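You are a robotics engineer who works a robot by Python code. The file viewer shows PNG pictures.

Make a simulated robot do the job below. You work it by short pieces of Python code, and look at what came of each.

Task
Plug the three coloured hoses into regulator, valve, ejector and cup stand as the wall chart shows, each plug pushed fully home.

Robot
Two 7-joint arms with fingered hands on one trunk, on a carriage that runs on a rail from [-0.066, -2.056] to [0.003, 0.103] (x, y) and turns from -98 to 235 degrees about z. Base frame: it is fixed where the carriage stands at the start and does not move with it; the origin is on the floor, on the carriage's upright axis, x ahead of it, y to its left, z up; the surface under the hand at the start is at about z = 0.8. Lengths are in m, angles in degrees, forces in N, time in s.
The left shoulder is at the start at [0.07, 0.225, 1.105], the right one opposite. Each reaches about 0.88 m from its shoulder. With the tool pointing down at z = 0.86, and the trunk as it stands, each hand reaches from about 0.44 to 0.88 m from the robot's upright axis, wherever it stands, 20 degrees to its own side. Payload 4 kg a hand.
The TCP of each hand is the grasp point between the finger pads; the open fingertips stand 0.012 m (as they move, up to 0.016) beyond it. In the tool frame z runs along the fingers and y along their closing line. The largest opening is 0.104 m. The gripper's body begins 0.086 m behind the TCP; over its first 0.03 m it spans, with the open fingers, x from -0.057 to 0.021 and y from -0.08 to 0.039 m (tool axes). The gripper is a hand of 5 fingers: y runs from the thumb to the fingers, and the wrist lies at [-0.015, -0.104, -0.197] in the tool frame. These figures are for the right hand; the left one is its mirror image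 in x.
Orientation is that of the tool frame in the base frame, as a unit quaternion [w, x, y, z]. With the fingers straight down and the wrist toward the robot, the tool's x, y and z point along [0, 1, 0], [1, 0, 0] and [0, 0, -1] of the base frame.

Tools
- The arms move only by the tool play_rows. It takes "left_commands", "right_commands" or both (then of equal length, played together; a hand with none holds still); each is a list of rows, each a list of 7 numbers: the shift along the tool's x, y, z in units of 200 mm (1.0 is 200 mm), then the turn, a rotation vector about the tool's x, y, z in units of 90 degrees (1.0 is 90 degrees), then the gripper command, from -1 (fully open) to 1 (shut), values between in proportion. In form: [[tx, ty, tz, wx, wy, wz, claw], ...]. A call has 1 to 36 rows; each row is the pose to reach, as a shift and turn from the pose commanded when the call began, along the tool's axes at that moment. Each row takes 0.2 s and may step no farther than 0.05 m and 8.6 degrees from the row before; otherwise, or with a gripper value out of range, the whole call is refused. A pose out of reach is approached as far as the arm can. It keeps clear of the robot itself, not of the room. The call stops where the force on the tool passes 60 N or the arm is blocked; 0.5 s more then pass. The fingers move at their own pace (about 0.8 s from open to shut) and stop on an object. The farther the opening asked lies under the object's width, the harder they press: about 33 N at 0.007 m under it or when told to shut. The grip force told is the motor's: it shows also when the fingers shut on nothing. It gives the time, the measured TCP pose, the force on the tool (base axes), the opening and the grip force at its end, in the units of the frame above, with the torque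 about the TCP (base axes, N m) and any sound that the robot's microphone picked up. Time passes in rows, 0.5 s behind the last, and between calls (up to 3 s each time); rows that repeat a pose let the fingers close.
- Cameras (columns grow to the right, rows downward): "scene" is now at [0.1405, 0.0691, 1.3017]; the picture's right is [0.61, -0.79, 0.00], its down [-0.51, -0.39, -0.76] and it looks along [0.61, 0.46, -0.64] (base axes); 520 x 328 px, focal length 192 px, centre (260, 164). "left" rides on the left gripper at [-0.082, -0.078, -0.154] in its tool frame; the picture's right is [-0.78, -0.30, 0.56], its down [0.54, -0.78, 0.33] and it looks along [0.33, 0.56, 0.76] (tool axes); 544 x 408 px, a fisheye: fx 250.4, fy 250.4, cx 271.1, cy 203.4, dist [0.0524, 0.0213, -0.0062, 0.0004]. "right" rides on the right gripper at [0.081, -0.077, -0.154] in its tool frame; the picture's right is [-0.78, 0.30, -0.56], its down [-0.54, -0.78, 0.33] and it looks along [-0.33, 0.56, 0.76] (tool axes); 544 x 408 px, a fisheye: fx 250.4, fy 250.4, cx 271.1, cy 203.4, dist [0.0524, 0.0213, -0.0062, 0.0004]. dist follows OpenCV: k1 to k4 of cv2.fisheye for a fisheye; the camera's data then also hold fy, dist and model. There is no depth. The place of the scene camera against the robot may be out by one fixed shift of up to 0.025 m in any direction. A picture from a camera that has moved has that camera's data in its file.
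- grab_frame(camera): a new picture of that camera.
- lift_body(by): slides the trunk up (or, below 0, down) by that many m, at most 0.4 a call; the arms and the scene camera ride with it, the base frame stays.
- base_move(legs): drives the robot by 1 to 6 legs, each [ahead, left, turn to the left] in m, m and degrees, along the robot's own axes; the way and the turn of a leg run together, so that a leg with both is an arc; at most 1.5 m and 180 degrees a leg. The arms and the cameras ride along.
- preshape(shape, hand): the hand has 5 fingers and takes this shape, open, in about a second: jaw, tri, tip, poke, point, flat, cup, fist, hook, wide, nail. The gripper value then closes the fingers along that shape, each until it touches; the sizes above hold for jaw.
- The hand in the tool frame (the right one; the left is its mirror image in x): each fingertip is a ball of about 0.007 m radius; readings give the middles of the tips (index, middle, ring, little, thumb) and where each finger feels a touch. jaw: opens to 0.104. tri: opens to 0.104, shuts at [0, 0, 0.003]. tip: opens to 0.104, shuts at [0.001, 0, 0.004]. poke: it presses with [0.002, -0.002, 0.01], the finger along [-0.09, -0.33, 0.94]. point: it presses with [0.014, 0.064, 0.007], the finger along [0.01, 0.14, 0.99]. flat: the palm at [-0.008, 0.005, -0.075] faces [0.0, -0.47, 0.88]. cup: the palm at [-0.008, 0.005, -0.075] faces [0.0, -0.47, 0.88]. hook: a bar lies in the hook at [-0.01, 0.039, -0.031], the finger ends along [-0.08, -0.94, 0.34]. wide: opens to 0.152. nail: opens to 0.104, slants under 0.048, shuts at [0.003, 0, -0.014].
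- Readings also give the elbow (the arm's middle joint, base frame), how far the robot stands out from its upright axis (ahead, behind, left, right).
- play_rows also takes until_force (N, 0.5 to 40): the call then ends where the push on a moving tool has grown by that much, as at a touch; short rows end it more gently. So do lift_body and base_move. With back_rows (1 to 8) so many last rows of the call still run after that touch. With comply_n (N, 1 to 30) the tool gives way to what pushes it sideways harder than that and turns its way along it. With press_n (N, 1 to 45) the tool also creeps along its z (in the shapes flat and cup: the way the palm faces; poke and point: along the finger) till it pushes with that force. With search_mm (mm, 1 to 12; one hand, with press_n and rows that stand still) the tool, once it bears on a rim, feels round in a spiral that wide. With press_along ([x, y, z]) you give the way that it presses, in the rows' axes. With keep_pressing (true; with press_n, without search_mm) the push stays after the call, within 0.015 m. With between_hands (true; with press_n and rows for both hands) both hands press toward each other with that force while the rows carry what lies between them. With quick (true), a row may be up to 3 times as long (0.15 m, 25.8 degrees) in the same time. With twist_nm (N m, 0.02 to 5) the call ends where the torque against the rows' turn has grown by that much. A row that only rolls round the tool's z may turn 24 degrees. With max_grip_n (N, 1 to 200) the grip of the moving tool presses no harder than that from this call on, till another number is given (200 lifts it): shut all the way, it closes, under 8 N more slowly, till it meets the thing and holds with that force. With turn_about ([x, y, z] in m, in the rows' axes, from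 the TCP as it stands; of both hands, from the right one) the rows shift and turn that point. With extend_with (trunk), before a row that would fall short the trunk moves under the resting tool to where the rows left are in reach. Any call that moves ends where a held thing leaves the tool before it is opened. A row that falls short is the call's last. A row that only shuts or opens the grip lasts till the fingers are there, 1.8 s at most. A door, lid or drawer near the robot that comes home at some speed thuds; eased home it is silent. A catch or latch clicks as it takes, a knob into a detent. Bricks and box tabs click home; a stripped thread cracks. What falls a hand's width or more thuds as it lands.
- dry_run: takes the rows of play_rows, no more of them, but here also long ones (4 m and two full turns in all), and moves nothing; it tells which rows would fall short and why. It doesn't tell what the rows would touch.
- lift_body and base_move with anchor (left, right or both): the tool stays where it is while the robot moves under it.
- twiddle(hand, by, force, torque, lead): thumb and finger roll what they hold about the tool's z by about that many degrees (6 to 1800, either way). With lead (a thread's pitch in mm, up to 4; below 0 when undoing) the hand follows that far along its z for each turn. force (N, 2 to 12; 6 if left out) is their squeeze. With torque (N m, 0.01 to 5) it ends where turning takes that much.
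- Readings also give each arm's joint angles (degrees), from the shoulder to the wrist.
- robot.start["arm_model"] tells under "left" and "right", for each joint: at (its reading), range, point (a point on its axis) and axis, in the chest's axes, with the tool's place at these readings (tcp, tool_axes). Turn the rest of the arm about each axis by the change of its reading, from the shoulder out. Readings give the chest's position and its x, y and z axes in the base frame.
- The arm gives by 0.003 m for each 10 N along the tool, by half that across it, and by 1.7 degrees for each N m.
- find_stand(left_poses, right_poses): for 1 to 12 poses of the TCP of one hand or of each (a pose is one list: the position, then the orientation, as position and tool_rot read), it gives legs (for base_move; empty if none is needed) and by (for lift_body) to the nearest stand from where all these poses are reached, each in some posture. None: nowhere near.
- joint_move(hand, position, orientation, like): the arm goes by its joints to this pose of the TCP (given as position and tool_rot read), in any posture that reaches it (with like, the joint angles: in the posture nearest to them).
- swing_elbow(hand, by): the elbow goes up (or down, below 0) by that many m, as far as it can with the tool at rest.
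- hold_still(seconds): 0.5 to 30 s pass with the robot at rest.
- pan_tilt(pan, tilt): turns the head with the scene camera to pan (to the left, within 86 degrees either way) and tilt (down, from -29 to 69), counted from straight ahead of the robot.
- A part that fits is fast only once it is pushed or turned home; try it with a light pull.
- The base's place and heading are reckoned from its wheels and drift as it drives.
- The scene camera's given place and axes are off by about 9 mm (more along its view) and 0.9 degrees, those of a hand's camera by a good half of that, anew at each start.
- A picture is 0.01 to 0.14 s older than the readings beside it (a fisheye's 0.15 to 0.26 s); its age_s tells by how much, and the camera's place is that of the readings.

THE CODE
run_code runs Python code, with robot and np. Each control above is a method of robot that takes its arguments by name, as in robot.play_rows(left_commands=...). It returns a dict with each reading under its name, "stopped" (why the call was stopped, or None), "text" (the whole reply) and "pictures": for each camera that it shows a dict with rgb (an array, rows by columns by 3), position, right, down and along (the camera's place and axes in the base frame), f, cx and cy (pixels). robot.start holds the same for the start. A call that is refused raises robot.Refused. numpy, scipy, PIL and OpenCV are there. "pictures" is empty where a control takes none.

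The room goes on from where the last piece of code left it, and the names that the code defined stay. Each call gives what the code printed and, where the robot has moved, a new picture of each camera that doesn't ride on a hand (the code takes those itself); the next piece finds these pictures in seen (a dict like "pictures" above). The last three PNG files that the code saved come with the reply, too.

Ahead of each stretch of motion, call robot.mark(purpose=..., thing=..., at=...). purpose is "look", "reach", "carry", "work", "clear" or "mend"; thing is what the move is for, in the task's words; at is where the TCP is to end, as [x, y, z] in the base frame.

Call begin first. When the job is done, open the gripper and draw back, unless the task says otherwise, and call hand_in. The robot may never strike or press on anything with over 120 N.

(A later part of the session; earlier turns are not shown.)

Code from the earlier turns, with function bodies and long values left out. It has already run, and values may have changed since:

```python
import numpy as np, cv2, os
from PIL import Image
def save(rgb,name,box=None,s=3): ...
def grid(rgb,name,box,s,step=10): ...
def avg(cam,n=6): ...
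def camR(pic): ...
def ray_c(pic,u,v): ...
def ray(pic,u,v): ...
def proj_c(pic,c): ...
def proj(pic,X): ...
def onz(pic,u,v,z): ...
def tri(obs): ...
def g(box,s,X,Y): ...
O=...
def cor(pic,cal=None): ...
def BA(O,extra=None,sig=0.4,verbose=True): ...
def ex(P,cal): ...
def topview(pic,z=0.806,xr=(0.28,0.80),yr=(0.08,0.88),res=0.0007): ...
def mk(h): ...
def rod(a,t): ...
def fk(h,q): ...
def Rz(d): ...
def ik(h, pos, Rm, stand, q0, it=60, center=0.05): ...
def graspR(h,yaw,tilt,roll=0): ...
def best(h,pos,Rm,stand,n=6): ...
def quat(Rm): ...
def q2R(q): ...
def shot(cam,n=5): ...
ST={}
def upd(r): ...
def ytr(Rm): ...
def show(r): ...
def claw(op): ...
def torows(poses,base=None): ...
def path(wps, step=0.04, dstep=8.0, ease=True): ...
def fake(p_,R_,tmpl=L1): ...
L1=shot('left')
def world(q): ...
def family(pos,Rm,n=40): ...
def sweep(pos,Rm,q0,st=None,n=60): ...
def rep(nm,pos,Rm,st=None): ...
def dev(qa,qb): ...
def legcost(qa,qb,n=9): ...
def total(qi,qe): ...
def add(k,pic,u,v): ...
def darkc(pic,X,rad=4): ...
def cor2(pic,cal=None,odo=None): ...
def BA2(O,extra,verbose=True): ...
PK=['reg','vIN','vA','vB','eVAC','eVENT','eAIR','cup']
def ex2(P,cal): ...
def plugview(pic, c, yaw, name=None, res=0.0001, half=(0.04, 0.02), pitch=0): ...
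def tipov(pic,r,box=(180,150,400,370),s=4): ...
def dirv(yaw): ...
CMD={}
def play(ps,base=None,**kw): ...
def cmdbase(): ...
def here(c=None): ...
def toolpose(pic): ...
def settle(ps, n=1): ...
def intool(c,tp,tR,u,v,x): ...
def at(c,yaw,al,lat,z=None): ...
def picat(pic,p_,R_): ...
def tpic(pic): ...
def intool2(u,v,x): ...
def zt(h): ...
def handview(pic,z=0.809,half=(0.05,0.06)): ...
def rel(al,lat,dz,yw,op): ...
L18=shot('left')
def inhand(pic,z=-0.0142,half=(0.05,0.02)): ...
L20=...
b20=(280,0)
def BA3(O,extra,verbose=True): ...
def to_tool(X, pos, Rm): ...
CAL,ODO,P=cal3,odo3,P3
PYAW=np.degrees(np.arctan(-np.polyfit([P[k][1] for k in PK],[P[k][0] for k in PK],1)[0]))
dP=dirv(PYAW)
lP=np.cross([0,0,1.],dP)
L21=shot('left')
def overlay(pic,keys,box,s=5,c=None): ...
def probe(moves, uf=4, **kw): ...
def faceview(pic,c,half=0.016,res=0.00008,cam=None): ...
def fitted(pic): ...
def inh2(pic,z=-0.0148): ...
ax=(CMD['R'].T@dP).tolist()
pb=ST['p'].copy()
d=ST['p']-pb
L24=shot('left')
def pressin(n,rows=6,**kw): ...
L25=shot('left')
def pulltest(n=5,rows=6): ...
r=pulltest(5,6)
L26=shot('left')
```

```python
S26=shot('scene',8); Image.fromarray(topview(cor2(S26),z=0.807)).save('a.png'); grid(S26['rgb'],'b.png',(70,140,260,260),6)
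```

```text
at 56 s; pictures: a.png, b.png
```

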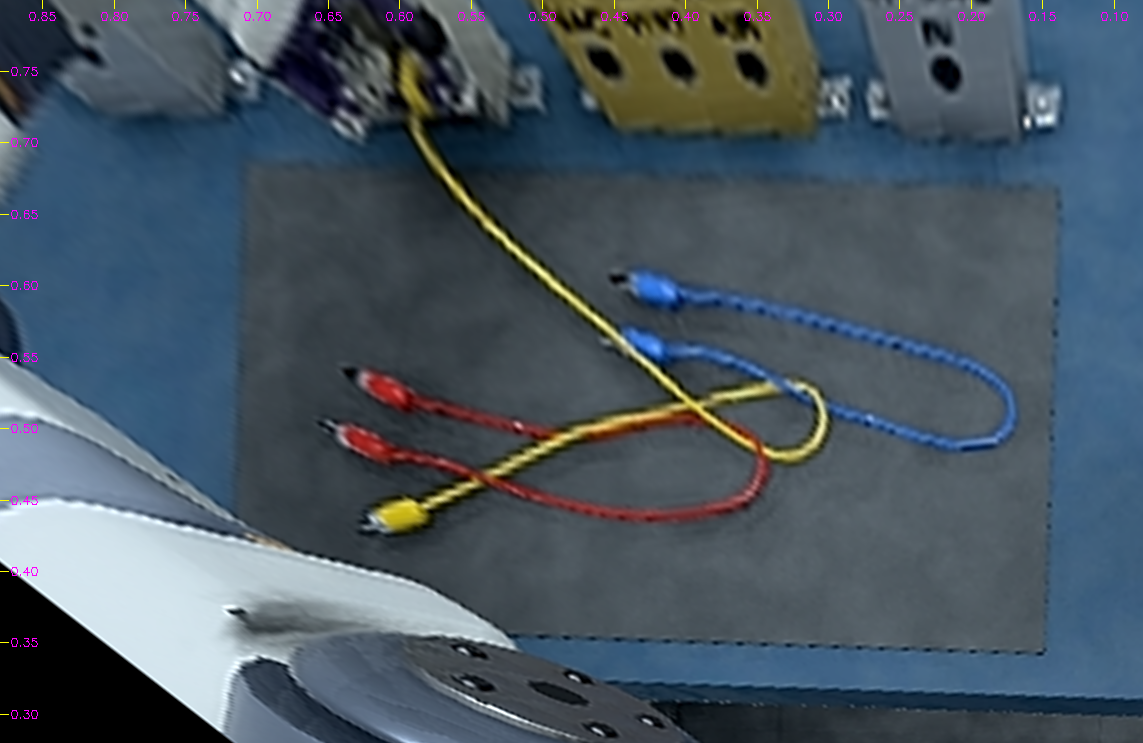

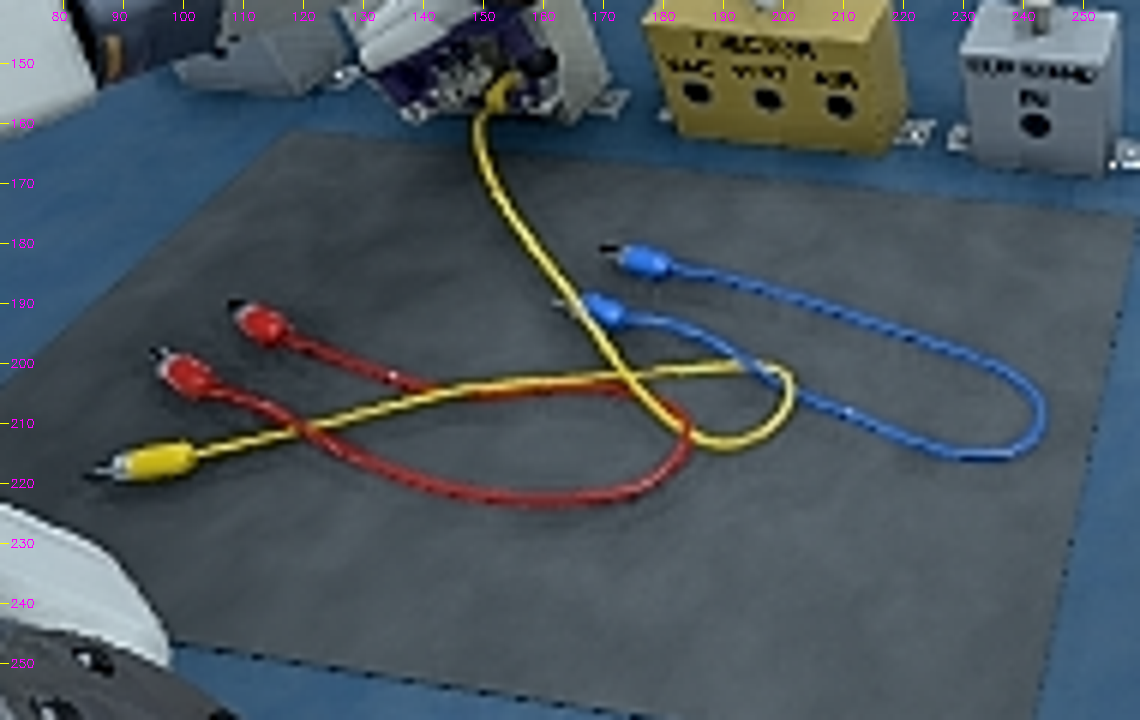

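```python
def release_path(nxt,nyaw,zmid=0.865,op=0.0225):
    p0=ST['p'].copy(); a=ytr(ST['R']); R0_=ST['R']; co=claw(0.038)
    ps=[(p0+0.0008*dP,R0_,co),(p0+0.0005*dP,R0_,co)]
    up=p0-0.014*dP+[0,0,0.028]
    mid=(up+nxt)/2; mid[2]=zmid; mid[0]=min(mid[0],0.64)
    w=[[*(p0+0.0005*dP),*a,0],[*up,a[0]+1,0,0,0],[*mid,a[0]+(nyaw-a[0])*0.55,0,0,0],[*nxt,nyaw,0,0,0]]
    q=settle(path(w,step=0.028,dstep=7.5),2)
    return ps+[(p_,R_,co if p_[0]>up[0]-0.01 else claw(op)) for p_,R_,c in q]
B1c=P['B1'].copy(); yaw=75.0
hv=at(B1c,yaw,-0.005,-0.003,0.830)
CMD['ok']=False; ps=release_path(hv,yaw); print(len(ps)); d=robot.dry_run(left_commands=torows(ps))['text']; print(d)
```

```text
17
every row is in reach
left fingertips at the last pose, as now bent (base frame): [[0.591, 0.423, 0.845], [0.598, 0.408, 0.89], [0.596, 0.392, 0.897], [0.594, 0.38, 0.901], [0.612, 0.419, 0.846]]
at 56 s; pictures: scene
```

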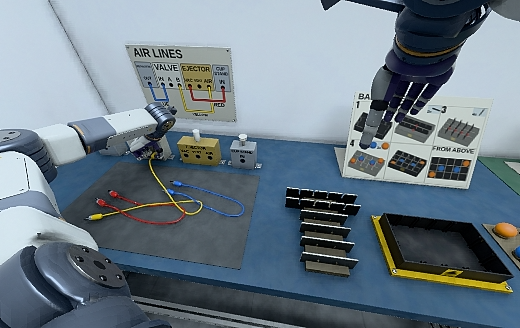

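```python
def release():
    p0=ST['p'].copy(); a=ytr(ST['R']); R0_=ST['R']; co=claw(0.038); Rn=graspR('left',a[0],0,0)
    ps=[(p0+0.001*dP,R0_,co),(p0+0.001*dP,R0_,co),(p0-0.003*dP+[0,0,0.008],R0_,co),(p0-0.014*dP+[0,0,0.024],Rn,co),(p0-0.034*dP+[0,0,0.034],Rn,co)]
    CMD['ok']=False; return ps
def goto(nxt,nyaw,zmid=0.865,op=0.0225,step=0.028):
    h=here(); mid=(np.array(h[:3])+nxt)/2; mid[2]=zmid
    w=[h,[*mid,h[3]+(nyaw-h[3])*0.55,0,0,0],[*nxt,nyaw,0,0,0]]
    return [(p_,R_,claw(op)) for p_,R_,c in settle(path(w,step=step,dstep=7.5),2)]
ps=release(); robot.mark(purpose='clear',thing='yellow hose plug in valve B',at=ps[-1][0].tolist())
r=play(ps); L27=shot('left'); save(L27['rgb'],'c.png',None,2)
ps=goto(hv,yaw,0.86); d=robot.dry_run(left_commands=torows(ps,cmdbase()))['text']; print(len(ps),d)
if d.startswith('every row'):
    robot.mark(purpose='reach',thing='blue hose plug',at=at(B1c,yaw,-0.005,-0.02,0.795).tolist())
    r=play(ps,cmdbase()); L28=shot('left'); print(toolpose(L28)[0],'cmd',hv)
    save(L28['rgb'],'a.png',None,2); Image.fromarray(handview(L28,0.8095,half=(0.05,0.07))).save('b.png')
```

```text
t 57.3 stopped None p [0.6624 0.5611 0.8611] ytr [-1.6  -0.    0.34] F [0.0, -0.2, -0.3] T [0.02, 0.01, 0.0] open 0.0384 grip 0.1
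  tips [[-0.0009, 0.0272, -0.0143], [0.008, -0.0041, -0.0481], [0.0252, -0.0064, -0.0577], [0.0356, -0.0069, -0.0639], [-0.0021, -0.0271, -0.0149]] q [11.4, 100.6, -31.9, 87.0, -112.7, 86.0, -62.9] chest [0.002, 0.1032, 1.1049]
  >> left joints allow a turn about the tool's z of: [70.0, -30.0]
14 every row is in reach
left fingertips at the last pose, as now bent (base frame): [[0.572, 0.425, 0.845], [0.6, 0.407, 0.879], [0.598, 0.391, 0.889], [0.596, 0.379, 0.895], [0.625, 0.412, 0.846]]
t 61.1 stopped None p [0.5978 0.4153 0.8324] ytr [75.3   0.05  0.25] F [-0.6, 0.0, 0.4] T [-0.05, 0.0, 0.0] open 0.0218 grip 0.1
  tips [[-0.002, 0.0192, -0.0141], [0.009, -0.0036, -0.0468], [0.025, -0.0074, -0.0555], [0.0354, -0.0086, -0.0609], [-0.0017, -0.0192, -0.0145]] q [97.3, 79.6, -112.6, 78.8, -76.5, 111.3, 14.7] chest [0.0033, 0.1032, 1.1069]
  >> left joints allow a turn about the tool's z of: [180.0, -160.0]
[0.5956 0.4165 0.831 ] cmd [0.5995 0.4155 0.83  ]
at 61 s; pictures: scene, c.png, a.png, b.png
```

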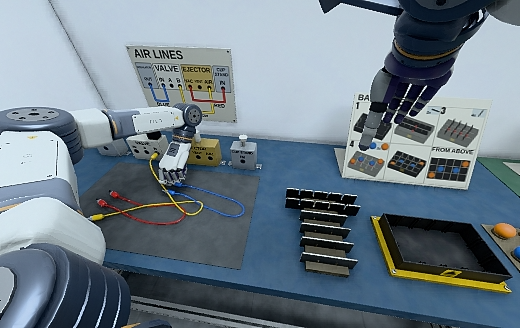

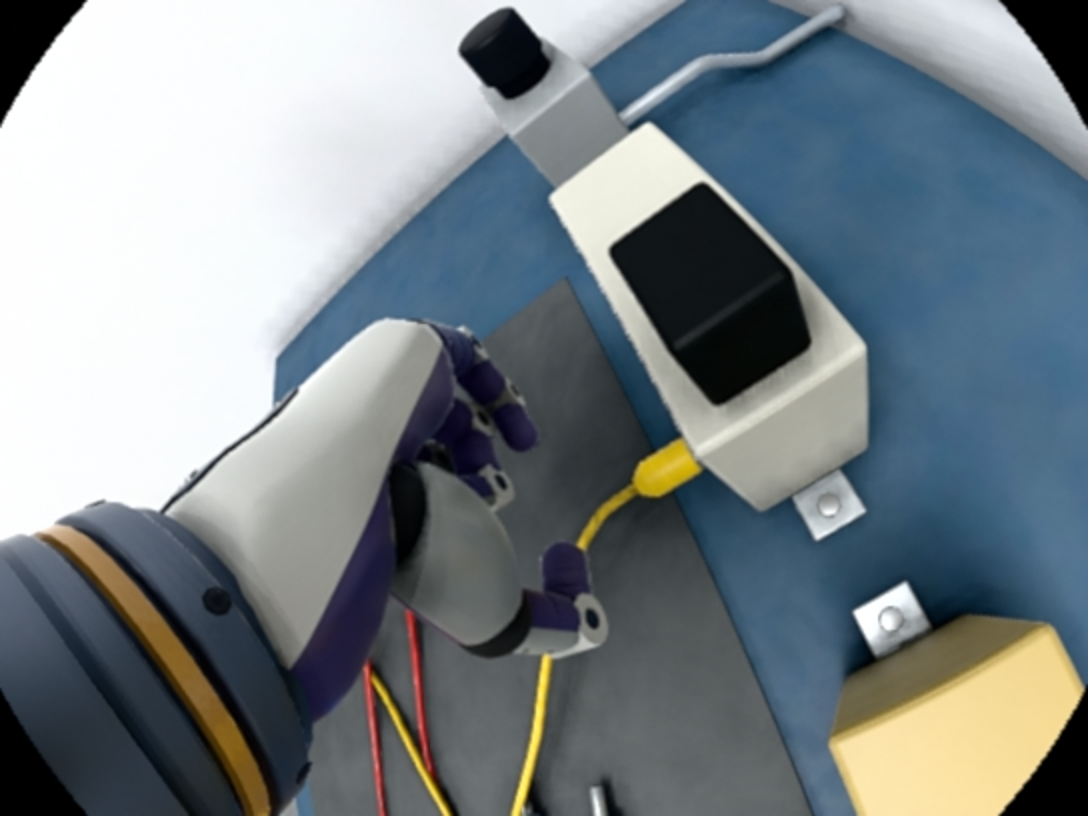

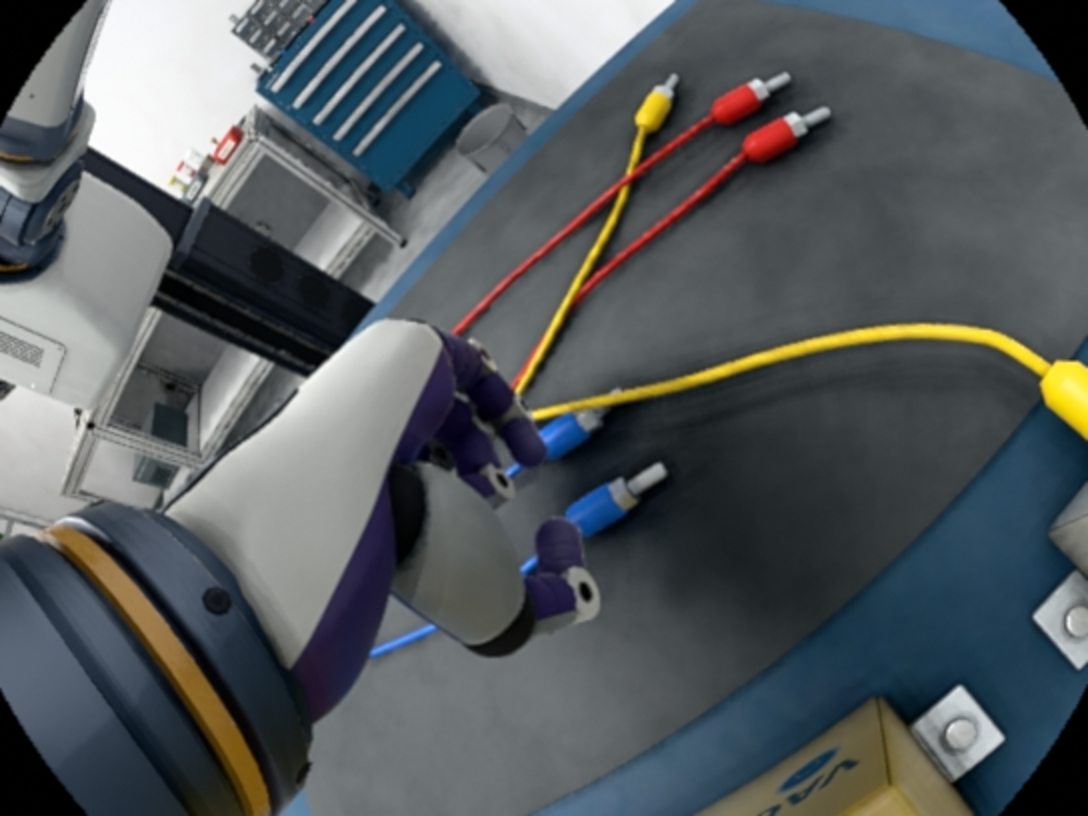

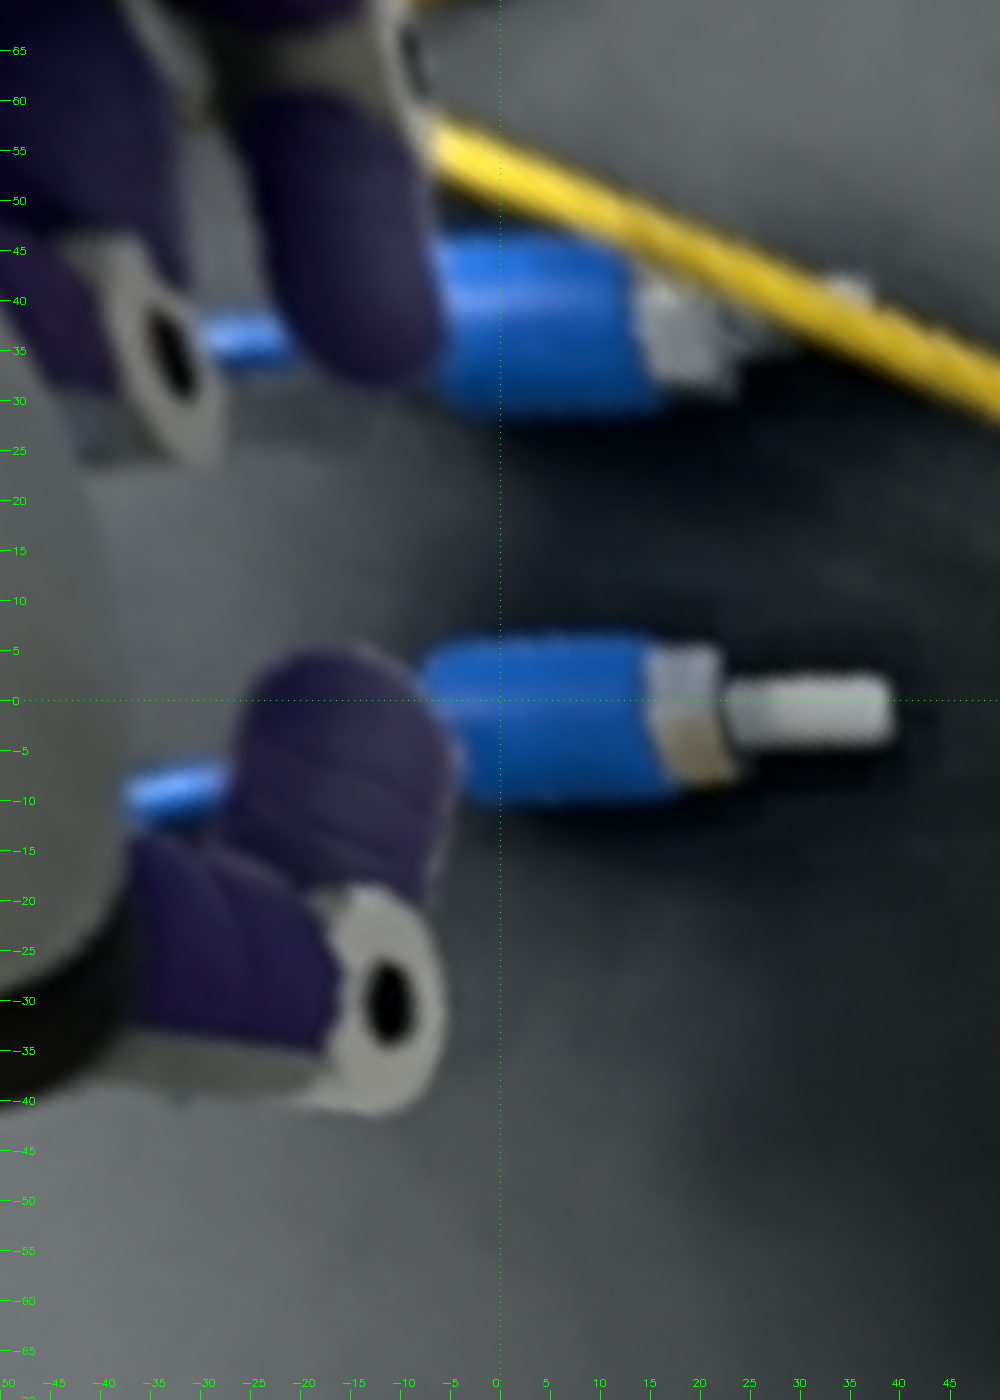

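```python
p0,R0_=cmdbase(); y0=75.0
def W(al,lat,dz,dy): return [*(at(p0,y0,al,lat)+[0,0,dz]),y0+dy,0,0,0]
ps=path([W(0,0,0,0),W(-0.0025,-0.003,-0.017,0.5),W(-0.003,-0.0045,-0.0285,0.5),W(-0.0033,-0.014,-0.0312,-3.5),W(-0.004,-0.026,-0.0335,-9)],step=0.0065,dstep=4)
ps=settle([(a,b,claw(0.0225)) for a,b,c in ps],1); d=robot.dry_run(left_commands=torows(ps,cmdbase()))['text']; print(len(ps),d)
if d.startswith('every row'):
    r=play(ps,cmdbase(),until_force=5); L29=shot('left'); print(toolpose(L29)[0],'cmd',CMD['p'])
    def handview2(pic,z=0.8095,half=(0.05,0.07)):
        p_,R_=ST['p'],ST['R']; return plugview(picat(pic,p_,R_),at(p_,0,0,0,z),ytr(R_)[0],half=half)
    Image.fromarray(handview2(L29)).save('b.png')
```

```text
10 every row is in reach
left fingertips at the last pose, as now bent (base frame): [[0.606, 0.416, 0.812], [0.622, 0.397, 0.845], [0.619, 0.381, 0.853], [0.615, 0.37, 0.859], [0.64, 0.401, 0.813]]
t 63.9 stopped None p [0.6236 0.4058 0.7987] ytr [66.17 -0.13  0.22] F [-0.2, 0.5, -0.5] T [-0.01, -0.03, -0.01] open 0.0221 grip 0.0
  tips [[-0.0021, 0.018, -0.0145], [0.009, -0.0036, -0.0468], [0.025, -0.0074, -0.0555], [0.0354, -0.0086, -0.0609], [-0.0017, -0.0192, -0.0145]] q [96.2, 72.7, -118.9, 73.2, -77.9, 105.8, 4.8] chest [0.0044, 0.103, 1.1065]
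  >> left_touch: [[-0.0027, 0.0114, -0.0119], -, -, -, -]
  >> left joints allow a turn about the tool's z of: [180.0, -170.0]
[0.6219 0.4054 0.7976] cmd [0.6236 0.4049 0.7965]
at 64 s; pictures: scene, b.png
```

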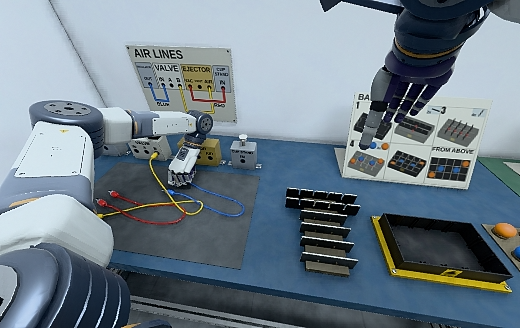

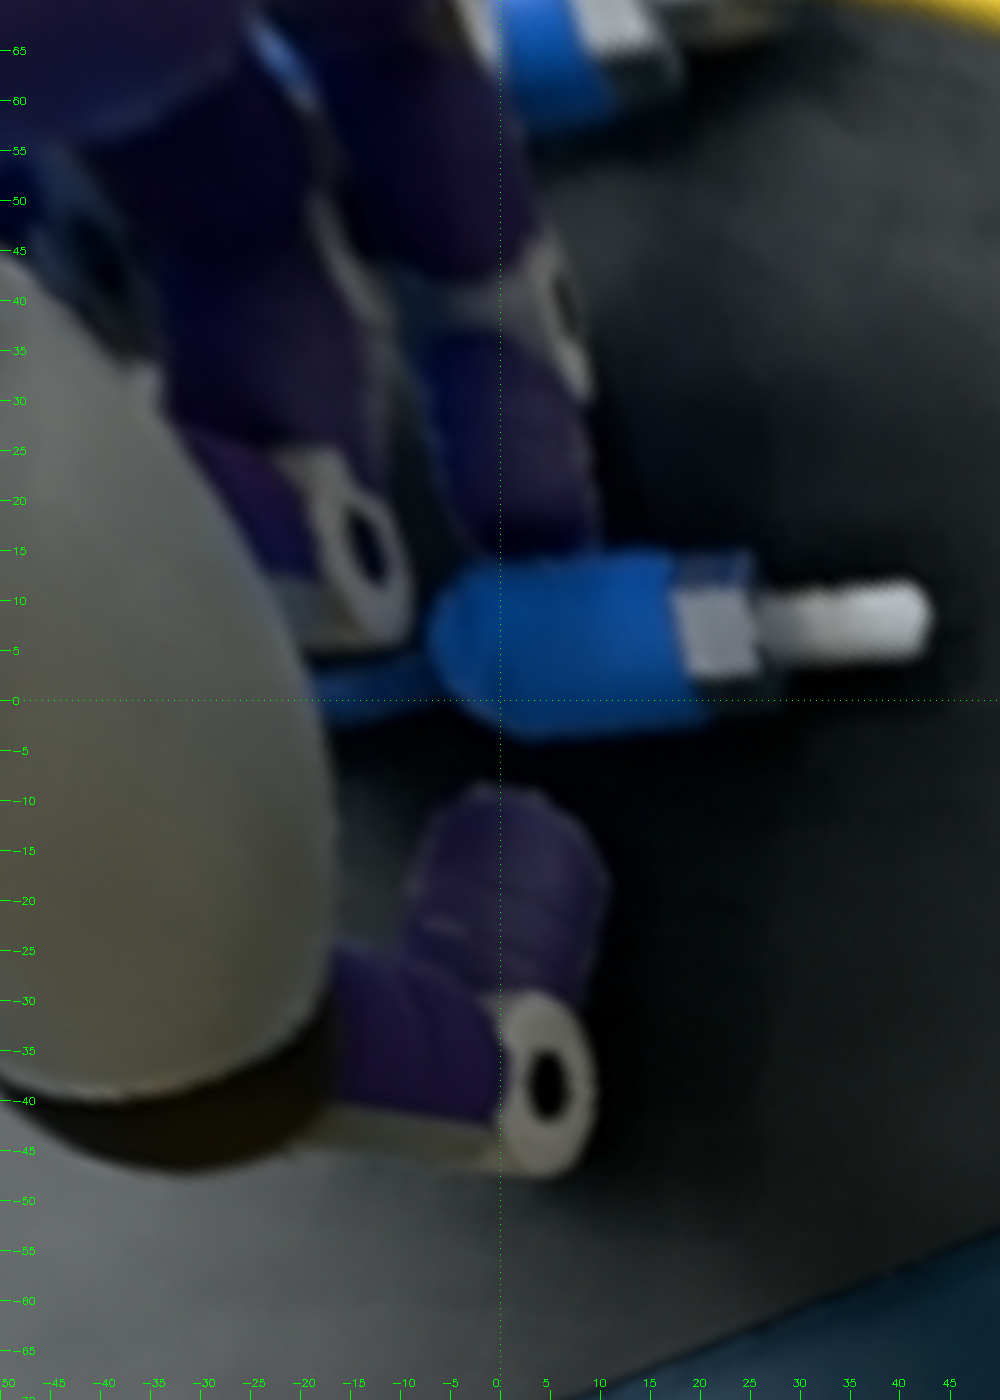

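```python
def pinch(al,lat,dyaw,dz=-0.001,n=3):
    R0_=ST['R']; y=ytr(R0_)[0]; ps=[]
    for f in list(np.linspace(0,1,n)[1:])+[1]:
        ps.append((f*(at([0,0,0],y,al,lat)+[0,0,dz]),Rz(dyaw*f)@R0_,claw(0.0225)))
    ps+=[(ps[-1][0],ps[-1][1],1.0)]*2
    r=robot.play_rows(left_commands=torows(ps,(np.zeros(3),R0_)),press_n=3,max_grip_n=5); upd(r); show(r); CMD.update(c=1.0,ok=False); return r
r=pinch(0.001,0.0035,3.5)
L30=shot('left'); print(toolpose(L30)[0]); Image.fromarray(np.vstack([inhand(L18,-0.0148),inhand(L30,-0.0148)])).save('b.png')
```

```text
t 66.0 stopped None p [0.6195 0.4077 0.7937] ytr [69.48  0.1   0.35] F [-1.6, -0.5, 2.5] T [0.01, 0.0, -0.02] open 0.0113 grip 5.0
  tips [[-0.0032, 0.011, -0.0141], [0.0092, -0.0035, -0.0533], [0.0252, -0.0063, -0.0612], [0.0351, -0.0062, -0.0675], [-0.003, -0.0143, -0.0148]] q [95.4, 73.1, -118.6, 72.4, -76.4, 105.3, 6.9] chest [0.0042, 0.1028, 1.1065]
  >> left_mean force: [-0.65, 0.26, 2.18]
  >> left_touch: [[-0.0053, 0.0095, -0.0104], -, -, -, [-0.0032, -0.0077, -0.0164]]
  >> right_mean force: [0.17, -0.04, 0.17]
  >> left joints allow a turn about the tool's z of: [180.0, -160.0]
[0.6179 0.4081 0.7933]
at 66 s; pictures: scene, b.png
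```

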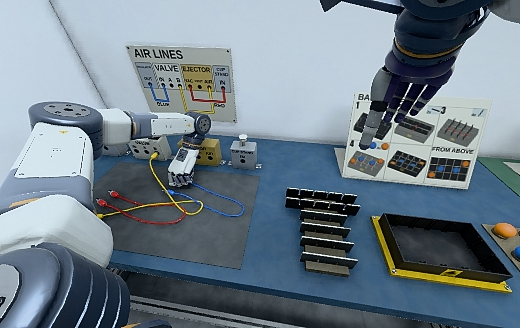

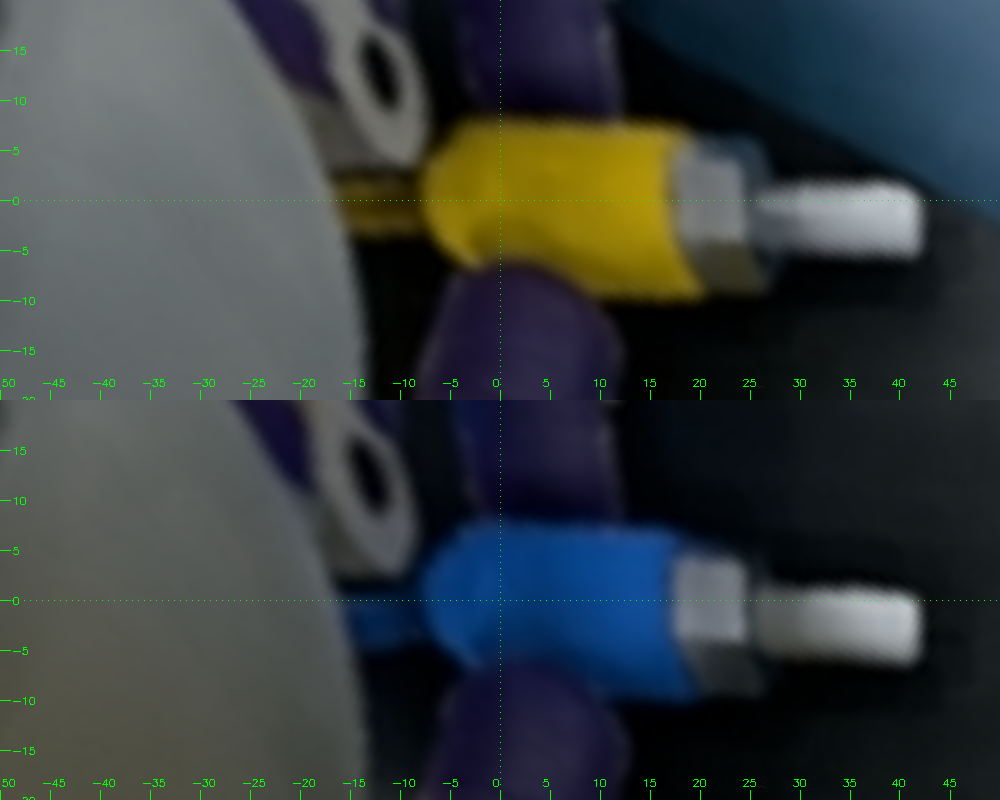

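```python
def carry(port,vias,grip=9,stand_off=0.10,name=''):
    pre=P[port]-stand_off*dP+[0,0,-0.012]+0.001*lP
    p0=ST['p'].copy(); a=ytr(ST['R']); CMD['ok']=False
    lift=[(p0+[0,0,dz],ST['R'],1.0) for dz in (0.004,0.011)]
    w=[[*(p0+[0,0,0.011]),*a,1]]+[[*v[:3],v[3],0,0,1] for v in vias]+[[*pre,PYAW+1.5,0,0,1]]
    ps=lift+settle(path(w,step=0.025,dstep=7),2)
    d=robot.dry_run(left_commands=torows(ps))['text']; print(len(ps),d)
    if d.startswith('every row'):
        robot.mark(purpose='carry',thing=name,at=pre.tolist())
        return play(ps,max_grip_n=grip)
r=carry('vIN',[(0.617,0.425,0.838,66),(0.607,0.51,0.858,45),(0.607,0.61,0.848,12)],grip=8,name='blue hose plug to valve IN')
L31=shot('left'); print(toolpose(L31)[0],'cmd',CMD['p'])
Image.fromarray(overlay(L31,['vIN','vA','vB','reg','v_tl','v_tr','sol','mat_fl'],(250,0,544,408),3)).save('a.png'); Image.fromarray(np.vstack([inhand(L30,-0.0148),inhand(L31,-0.0148)])).save('b.png')
```

```text
17 every row is in reach
left fingertips at the last pose, as now bent (base frame): [[0.629, 0.662, 0.84], [0.616, 0.646, 0.879], [0.6, 0.643, 0.887], [0.589, 0.643, 0.893], [0.628, 0.636, 0.841]]
t 69.7 stopped None p [0.6265 0.6506 0.8259] ytr [-0.    0.34 -0.34] F [0.0, 0.3, -0.3] T [0.03, -0.01, 0.0] open 0.0089 grip 8.1
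  tips [[-0.0032, 0.0113, -0.0139], [0.0091, -0.0012, -0.0579], [0.0249, -0.0047, -0.0658], [0.0373, -0.0051, -0.0708], [-0.003, -0.0143, -0.0148]] q [108.8, 104.4, -116.1, 82.2, -129.7, 88.8, -77.2] chest [0.0041, 0.1031, 1.1024]
  >> left_touch: [[-0.0026, 0.0073, -0.0143], -, -, -, [-0.0034, -0.0084, -0.0149]]
  >> left joints allow a turn about the tool's z of: [80.0, -80.0]
[0.6253 0.6501 0.8262] cmd [0.6257 0.649  0.8275]
at 70 s; pictures: scene, a.png, b.png
```

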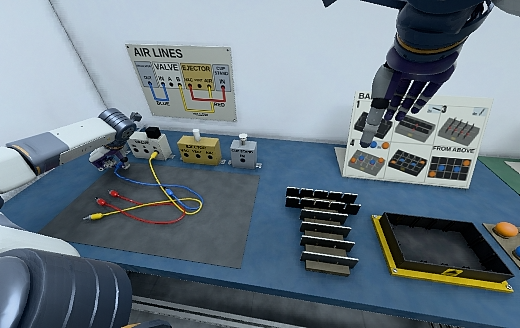

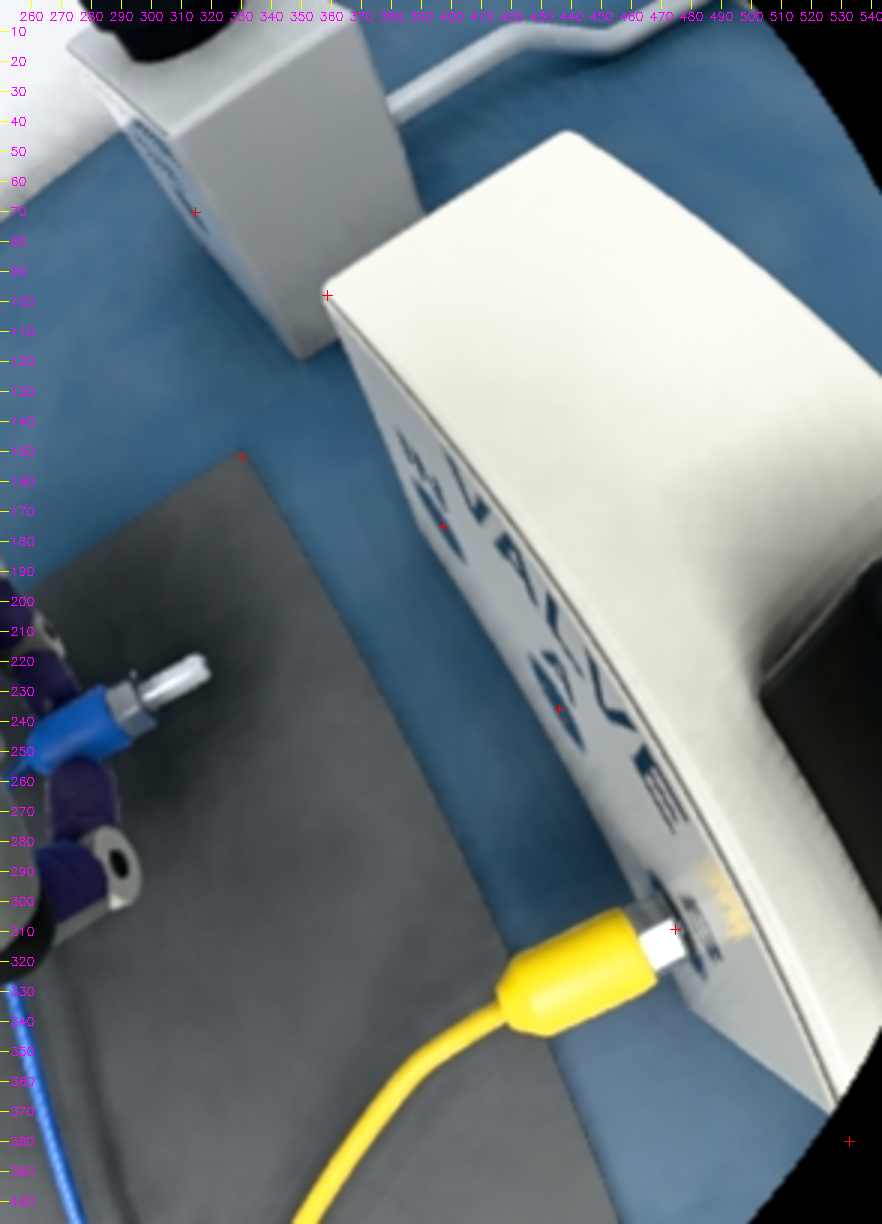

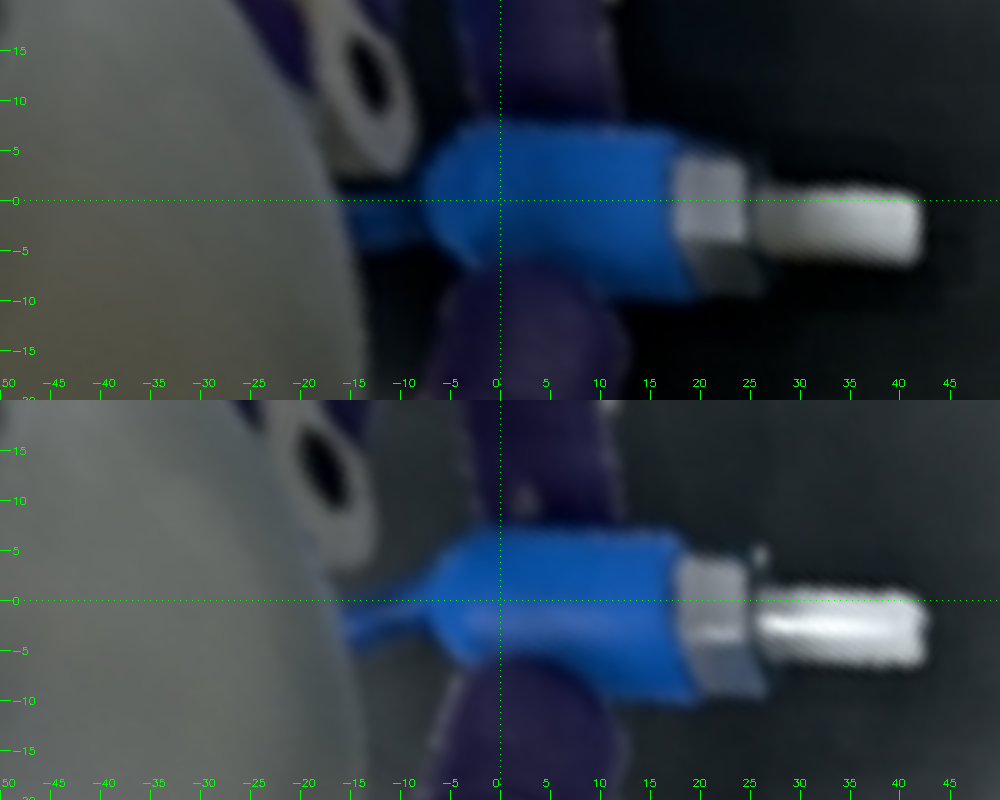

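```python
b31=(250,0)
for k,xy in {'vIN':(440,520),'vA':(557,703),'vB':(678,925),'mat_fl':(241,450),'v_tl':(322,291),'reg':(198,218),'r_tr':(172,137),'r_br':(302,360)}.items(): add(k,L31,*g(b31,3,*xy))
add('r_tr',L1,*g((170,290),9,150,876)); add('r_br',L1,*g((170,290),9,416,813)); add('r_br',L20,*g(b20,5,168,390))
for k,xy in {'v_tr':(260,655),'v_br':(520,770),'v_screw':(665,761),'v_btr':(662,406),'v_tl':(71,94),'sol':(135,410),'e_screwL':(791,1025)}.items(): add(k,L26,*g((205,75),4,*xy))
for k,xy in {'v_tr':(406,787),'v_br':(668,984),'v_screw':(867,967),'v_btr':(971,445),'v_tl':(69,80),'sol':(296,400),'mat_fl':(163,338)}.items(): add(k,L21,*g((235,55),5,*xy))
add('e_screwL',L21,886/2-.5,635/2-.5); add('e_screwL',L20,1009/2-.5,566/2-.5)
for p_ in (L31,L26,L21): p_['sg']=1.5
CAL,ODO,P,poses3=BA3(O,ex2,verbose=False); print(CAL['left'][:3]*1000,np.degrees(CAL['left'][3:]))
for k in PK: print(k,P[k])
for nm,pic,k in (('L20',L20,'vB'),('L21',L21,'vB'),('L26',L26,'vB'),('L31',L31,'vIN')):
    print(nm,'port in tool',to_tool(P[k],*poses3[id(pic)]),'cam shift',(poses3[id(pic)][0]-cor2(pic)['position'])*1000)
Image.fromarray(np.vstack([inhand(L21,-0.0148),inhand(L31,-0.0148)])).save('b.png')
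```

```text
[-5.9663 -0.5168 -1.947 ] [ 0.1085 -0.0171 -0.2303]
reg [0.7295 0.7792 0.8392]
vIN [0.7257 0.6454 0.8392]
vA [0.7241 0.6007 0.8392]
vB [0.7226 0.5564 0.8395]
eVAC [0.7193 0.4337 0.8393]
eVENT [0.7177 0.3859 0.8393]
eAIR [0.7162 0.3375 0.8393]
cup [0.7124 0.2101 0.8393]
L20 port in tool [-0.1011 -0.005  -0.0134] cam shift [-0.4862  0.594   0.7589]
L21 port in tool [-0.0573 -0.0036 -0.0149] cam shift [0.3836 0.1192 0.0345]
L26 port in tool [-0.0287 -0.0003 -0.0109] cam shift [0.3031 0.0051 0.0187]
L31 port in tool [-0.1013 -0.0034 -0.0112] cam shift [-0.4858 -0.4221 -0.3091]
at 70 s; pictures: b.png
```

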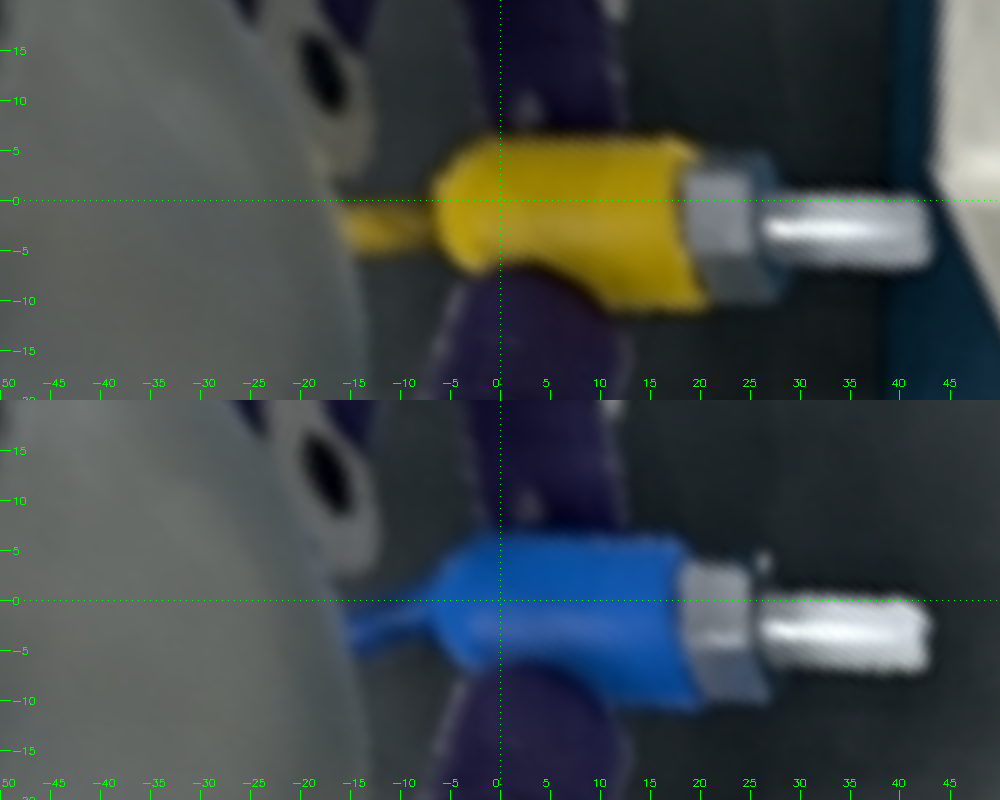

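```python
def advance(dist,dl=0,dz=0,dyaw=0,uf=5,grip=18,name=''):
    # dist: stem tip to port face; goes on 15 mm beyond
    R0_=ST['R']; ss=list(np.linspace(0,dist-0.004,max(2,int(np.ceil((dist-0.004)/0.012)))+1)[1:])
    def mk_(s_,f): return (s_*dP+f*(dl*lP+np.array([0,0,dz])),Rz(dyaw*f)@R0_,1.0)
    ps=[mk_(s_,min(1,(i+1)/max(1,len(ss)-1))) for i,s_ in enumerate(ss)]
    robot.mark(purpose='work',thing=name,at=(ST['p']+(dist+0.0165)*dP).tolist())
    ps+=[mk_(dist+e,1) for e in (-0.002,0,0.002,0.004,0.007,0.010,0.013,0.015)]
    pb=ST['p'].copy(); r=robot.play_rows(left_commands=torows(ps,(np.zeros(3),R0_)),until_force=uf,max_grip_n=grip); upd(r); show(r); CMD['ok']=False
    d=ST['p']-pb; print('depth, left, up mm',np.array([d@dP-dist,d@lP,d[2]])*1000); return r
r=advance(0.058,name='blue hose plug into valve IN')
L32=shot('left'); save(L32['rgb'],'a.png',None,2)
```

```text
t 73.5 stopped stopped in row 11 (left hand): the force on the tool changed by as much as was asked; the commanded pose now lies on the row's line, as far along as the tool got p [0.6859 0.6476 0.8258] ytr [ 0.11  0.34 -0.34] F [-2.2, 0.5, 1.4] T [0.01, -0.03, 0.02] open 0.0088 grip 18.0
  tips [[-0.0032, 0.0113, -0.0139], [0.0091, -0.0012, -0.0579], [0.0255, -0.0039, -0.0648], [0.0368, -0.0064, -0.0708], [-0.002, -0.0131, -0.015]] q [105.6, 92.1, -119.6, 66.9, -121.9, 82.3, -78.0] chest [0.0036, 0.1031, 1.1024]
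  >> left_touch: [[-0.0029, 0.0072, -0.014], -, -, -, [-0.0019, -0.0081, -0.0149]]
  >> left joints allow a turn about the tool's z of: [70.0, -50.0]
  >> stopped in row 11 (left hand): the force on the tool changed by as much as was asked; the commanded pose now lies on the row's line, as far along as the tool got
depth, left, up mm [ 1.4641 -1.1731 -0.1   ]
at 74 s; pictures: scene, a.png
```

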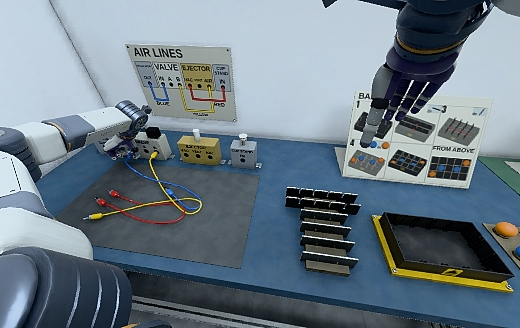

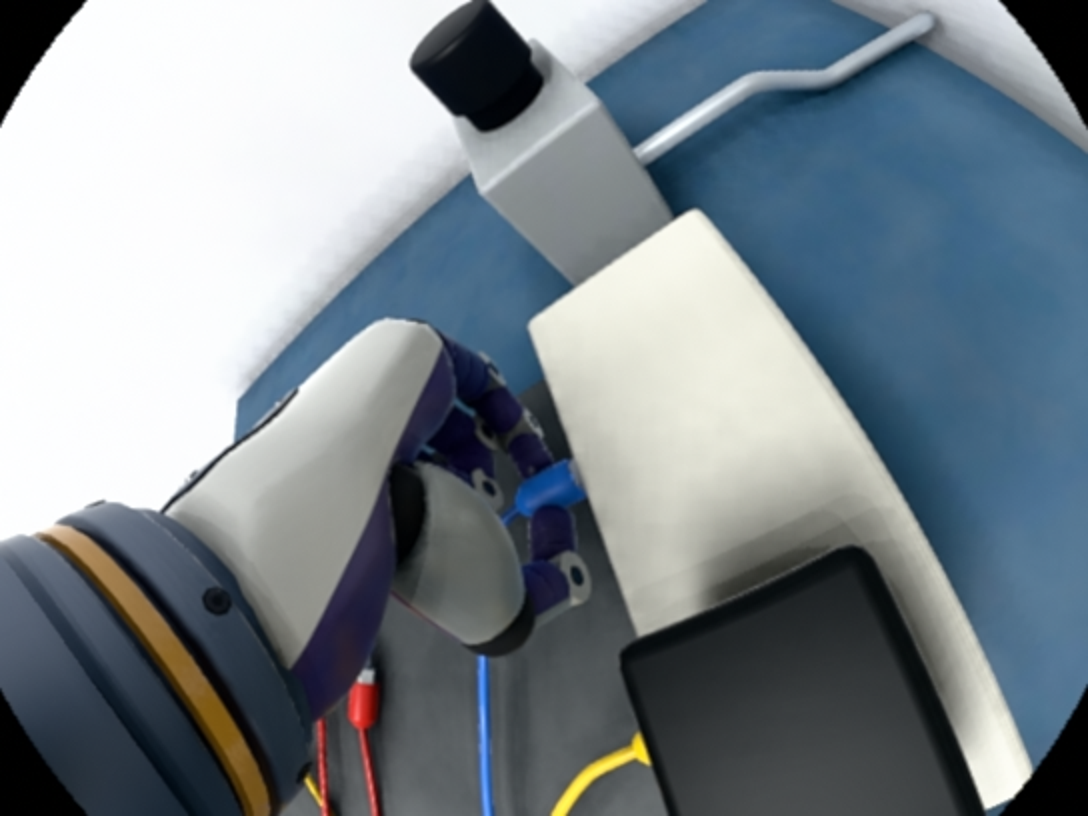

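```python
def searchin(n=20,mm=3,grip=24):
    ax=(ST['R'].T@dP).tolist(); pb=ST['p'].copy()
    r=robot.play_rows(left_commands=[[0,0,0,0,0,0,1.0]]*3,press_n=n,press_along=ax,search_mm=mm,max_grip_n=grip); upd(r); show(r); CMD['ok']=False
    d=ST['p']-pb; print('moved mm',np.array([d@dP,d@lP,d[2]])*1000); return r
r=searchin()
L33=shot('left'); save(L33['rgb'],'a.png',None,2); Image.fromarray(np.vstack([inhand(L32,-0.0148),inhand(L33,-0.0148)])).save('b.png')
```

```text
t 78.5 stopped stopped in row 3 (left hand): it sank and bears again, or is held from two sides; the commanded pose is now the measured one p [0.698  0.651  0.8261] ytr [0.21 8.49 1.25] F [-7.7, -0.5, -0.7] T [0.05, -0.09, 0.02] open 0.0079 grip 24.0
  tips [[-0.0041, 0.0101, -0.0137], [0.0091, -0.0012, -0.0579], [0.0255, -0.0039, -0.0648], [0.0368, -0.0064, -0.0708], [0.0024, -0.0126, -0.0157]] q [104.1, 94.9, -117.9, 71.1, -126.7, 77.1, -71.0] chest [0.0019, 0.1031, 1.1022]
  >> left_mean force: [-9.25, 0.13, -0.47]
  >> left_touch: [[-0.0022, 0.0067, -0.0139], -, -, -, [0.0016, -0.0083, -0.0159]]
  >> right_mean force: [0.04, -0.16, 0.02]
  >> left joints allow a turn about the tool's z of: [80.0, -50.0]
  >> the left tool went since the first touch: [0.0125, 0.0027, 0.0011]
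  >> stopped in row 3 (left hand): it sank and bears again, or is held from two sides; the commanded pose is now the measured one
moved mm [11.9898  3.7702  0.3   ]
at 78 s; pictures: scene, a.png, b.png
```

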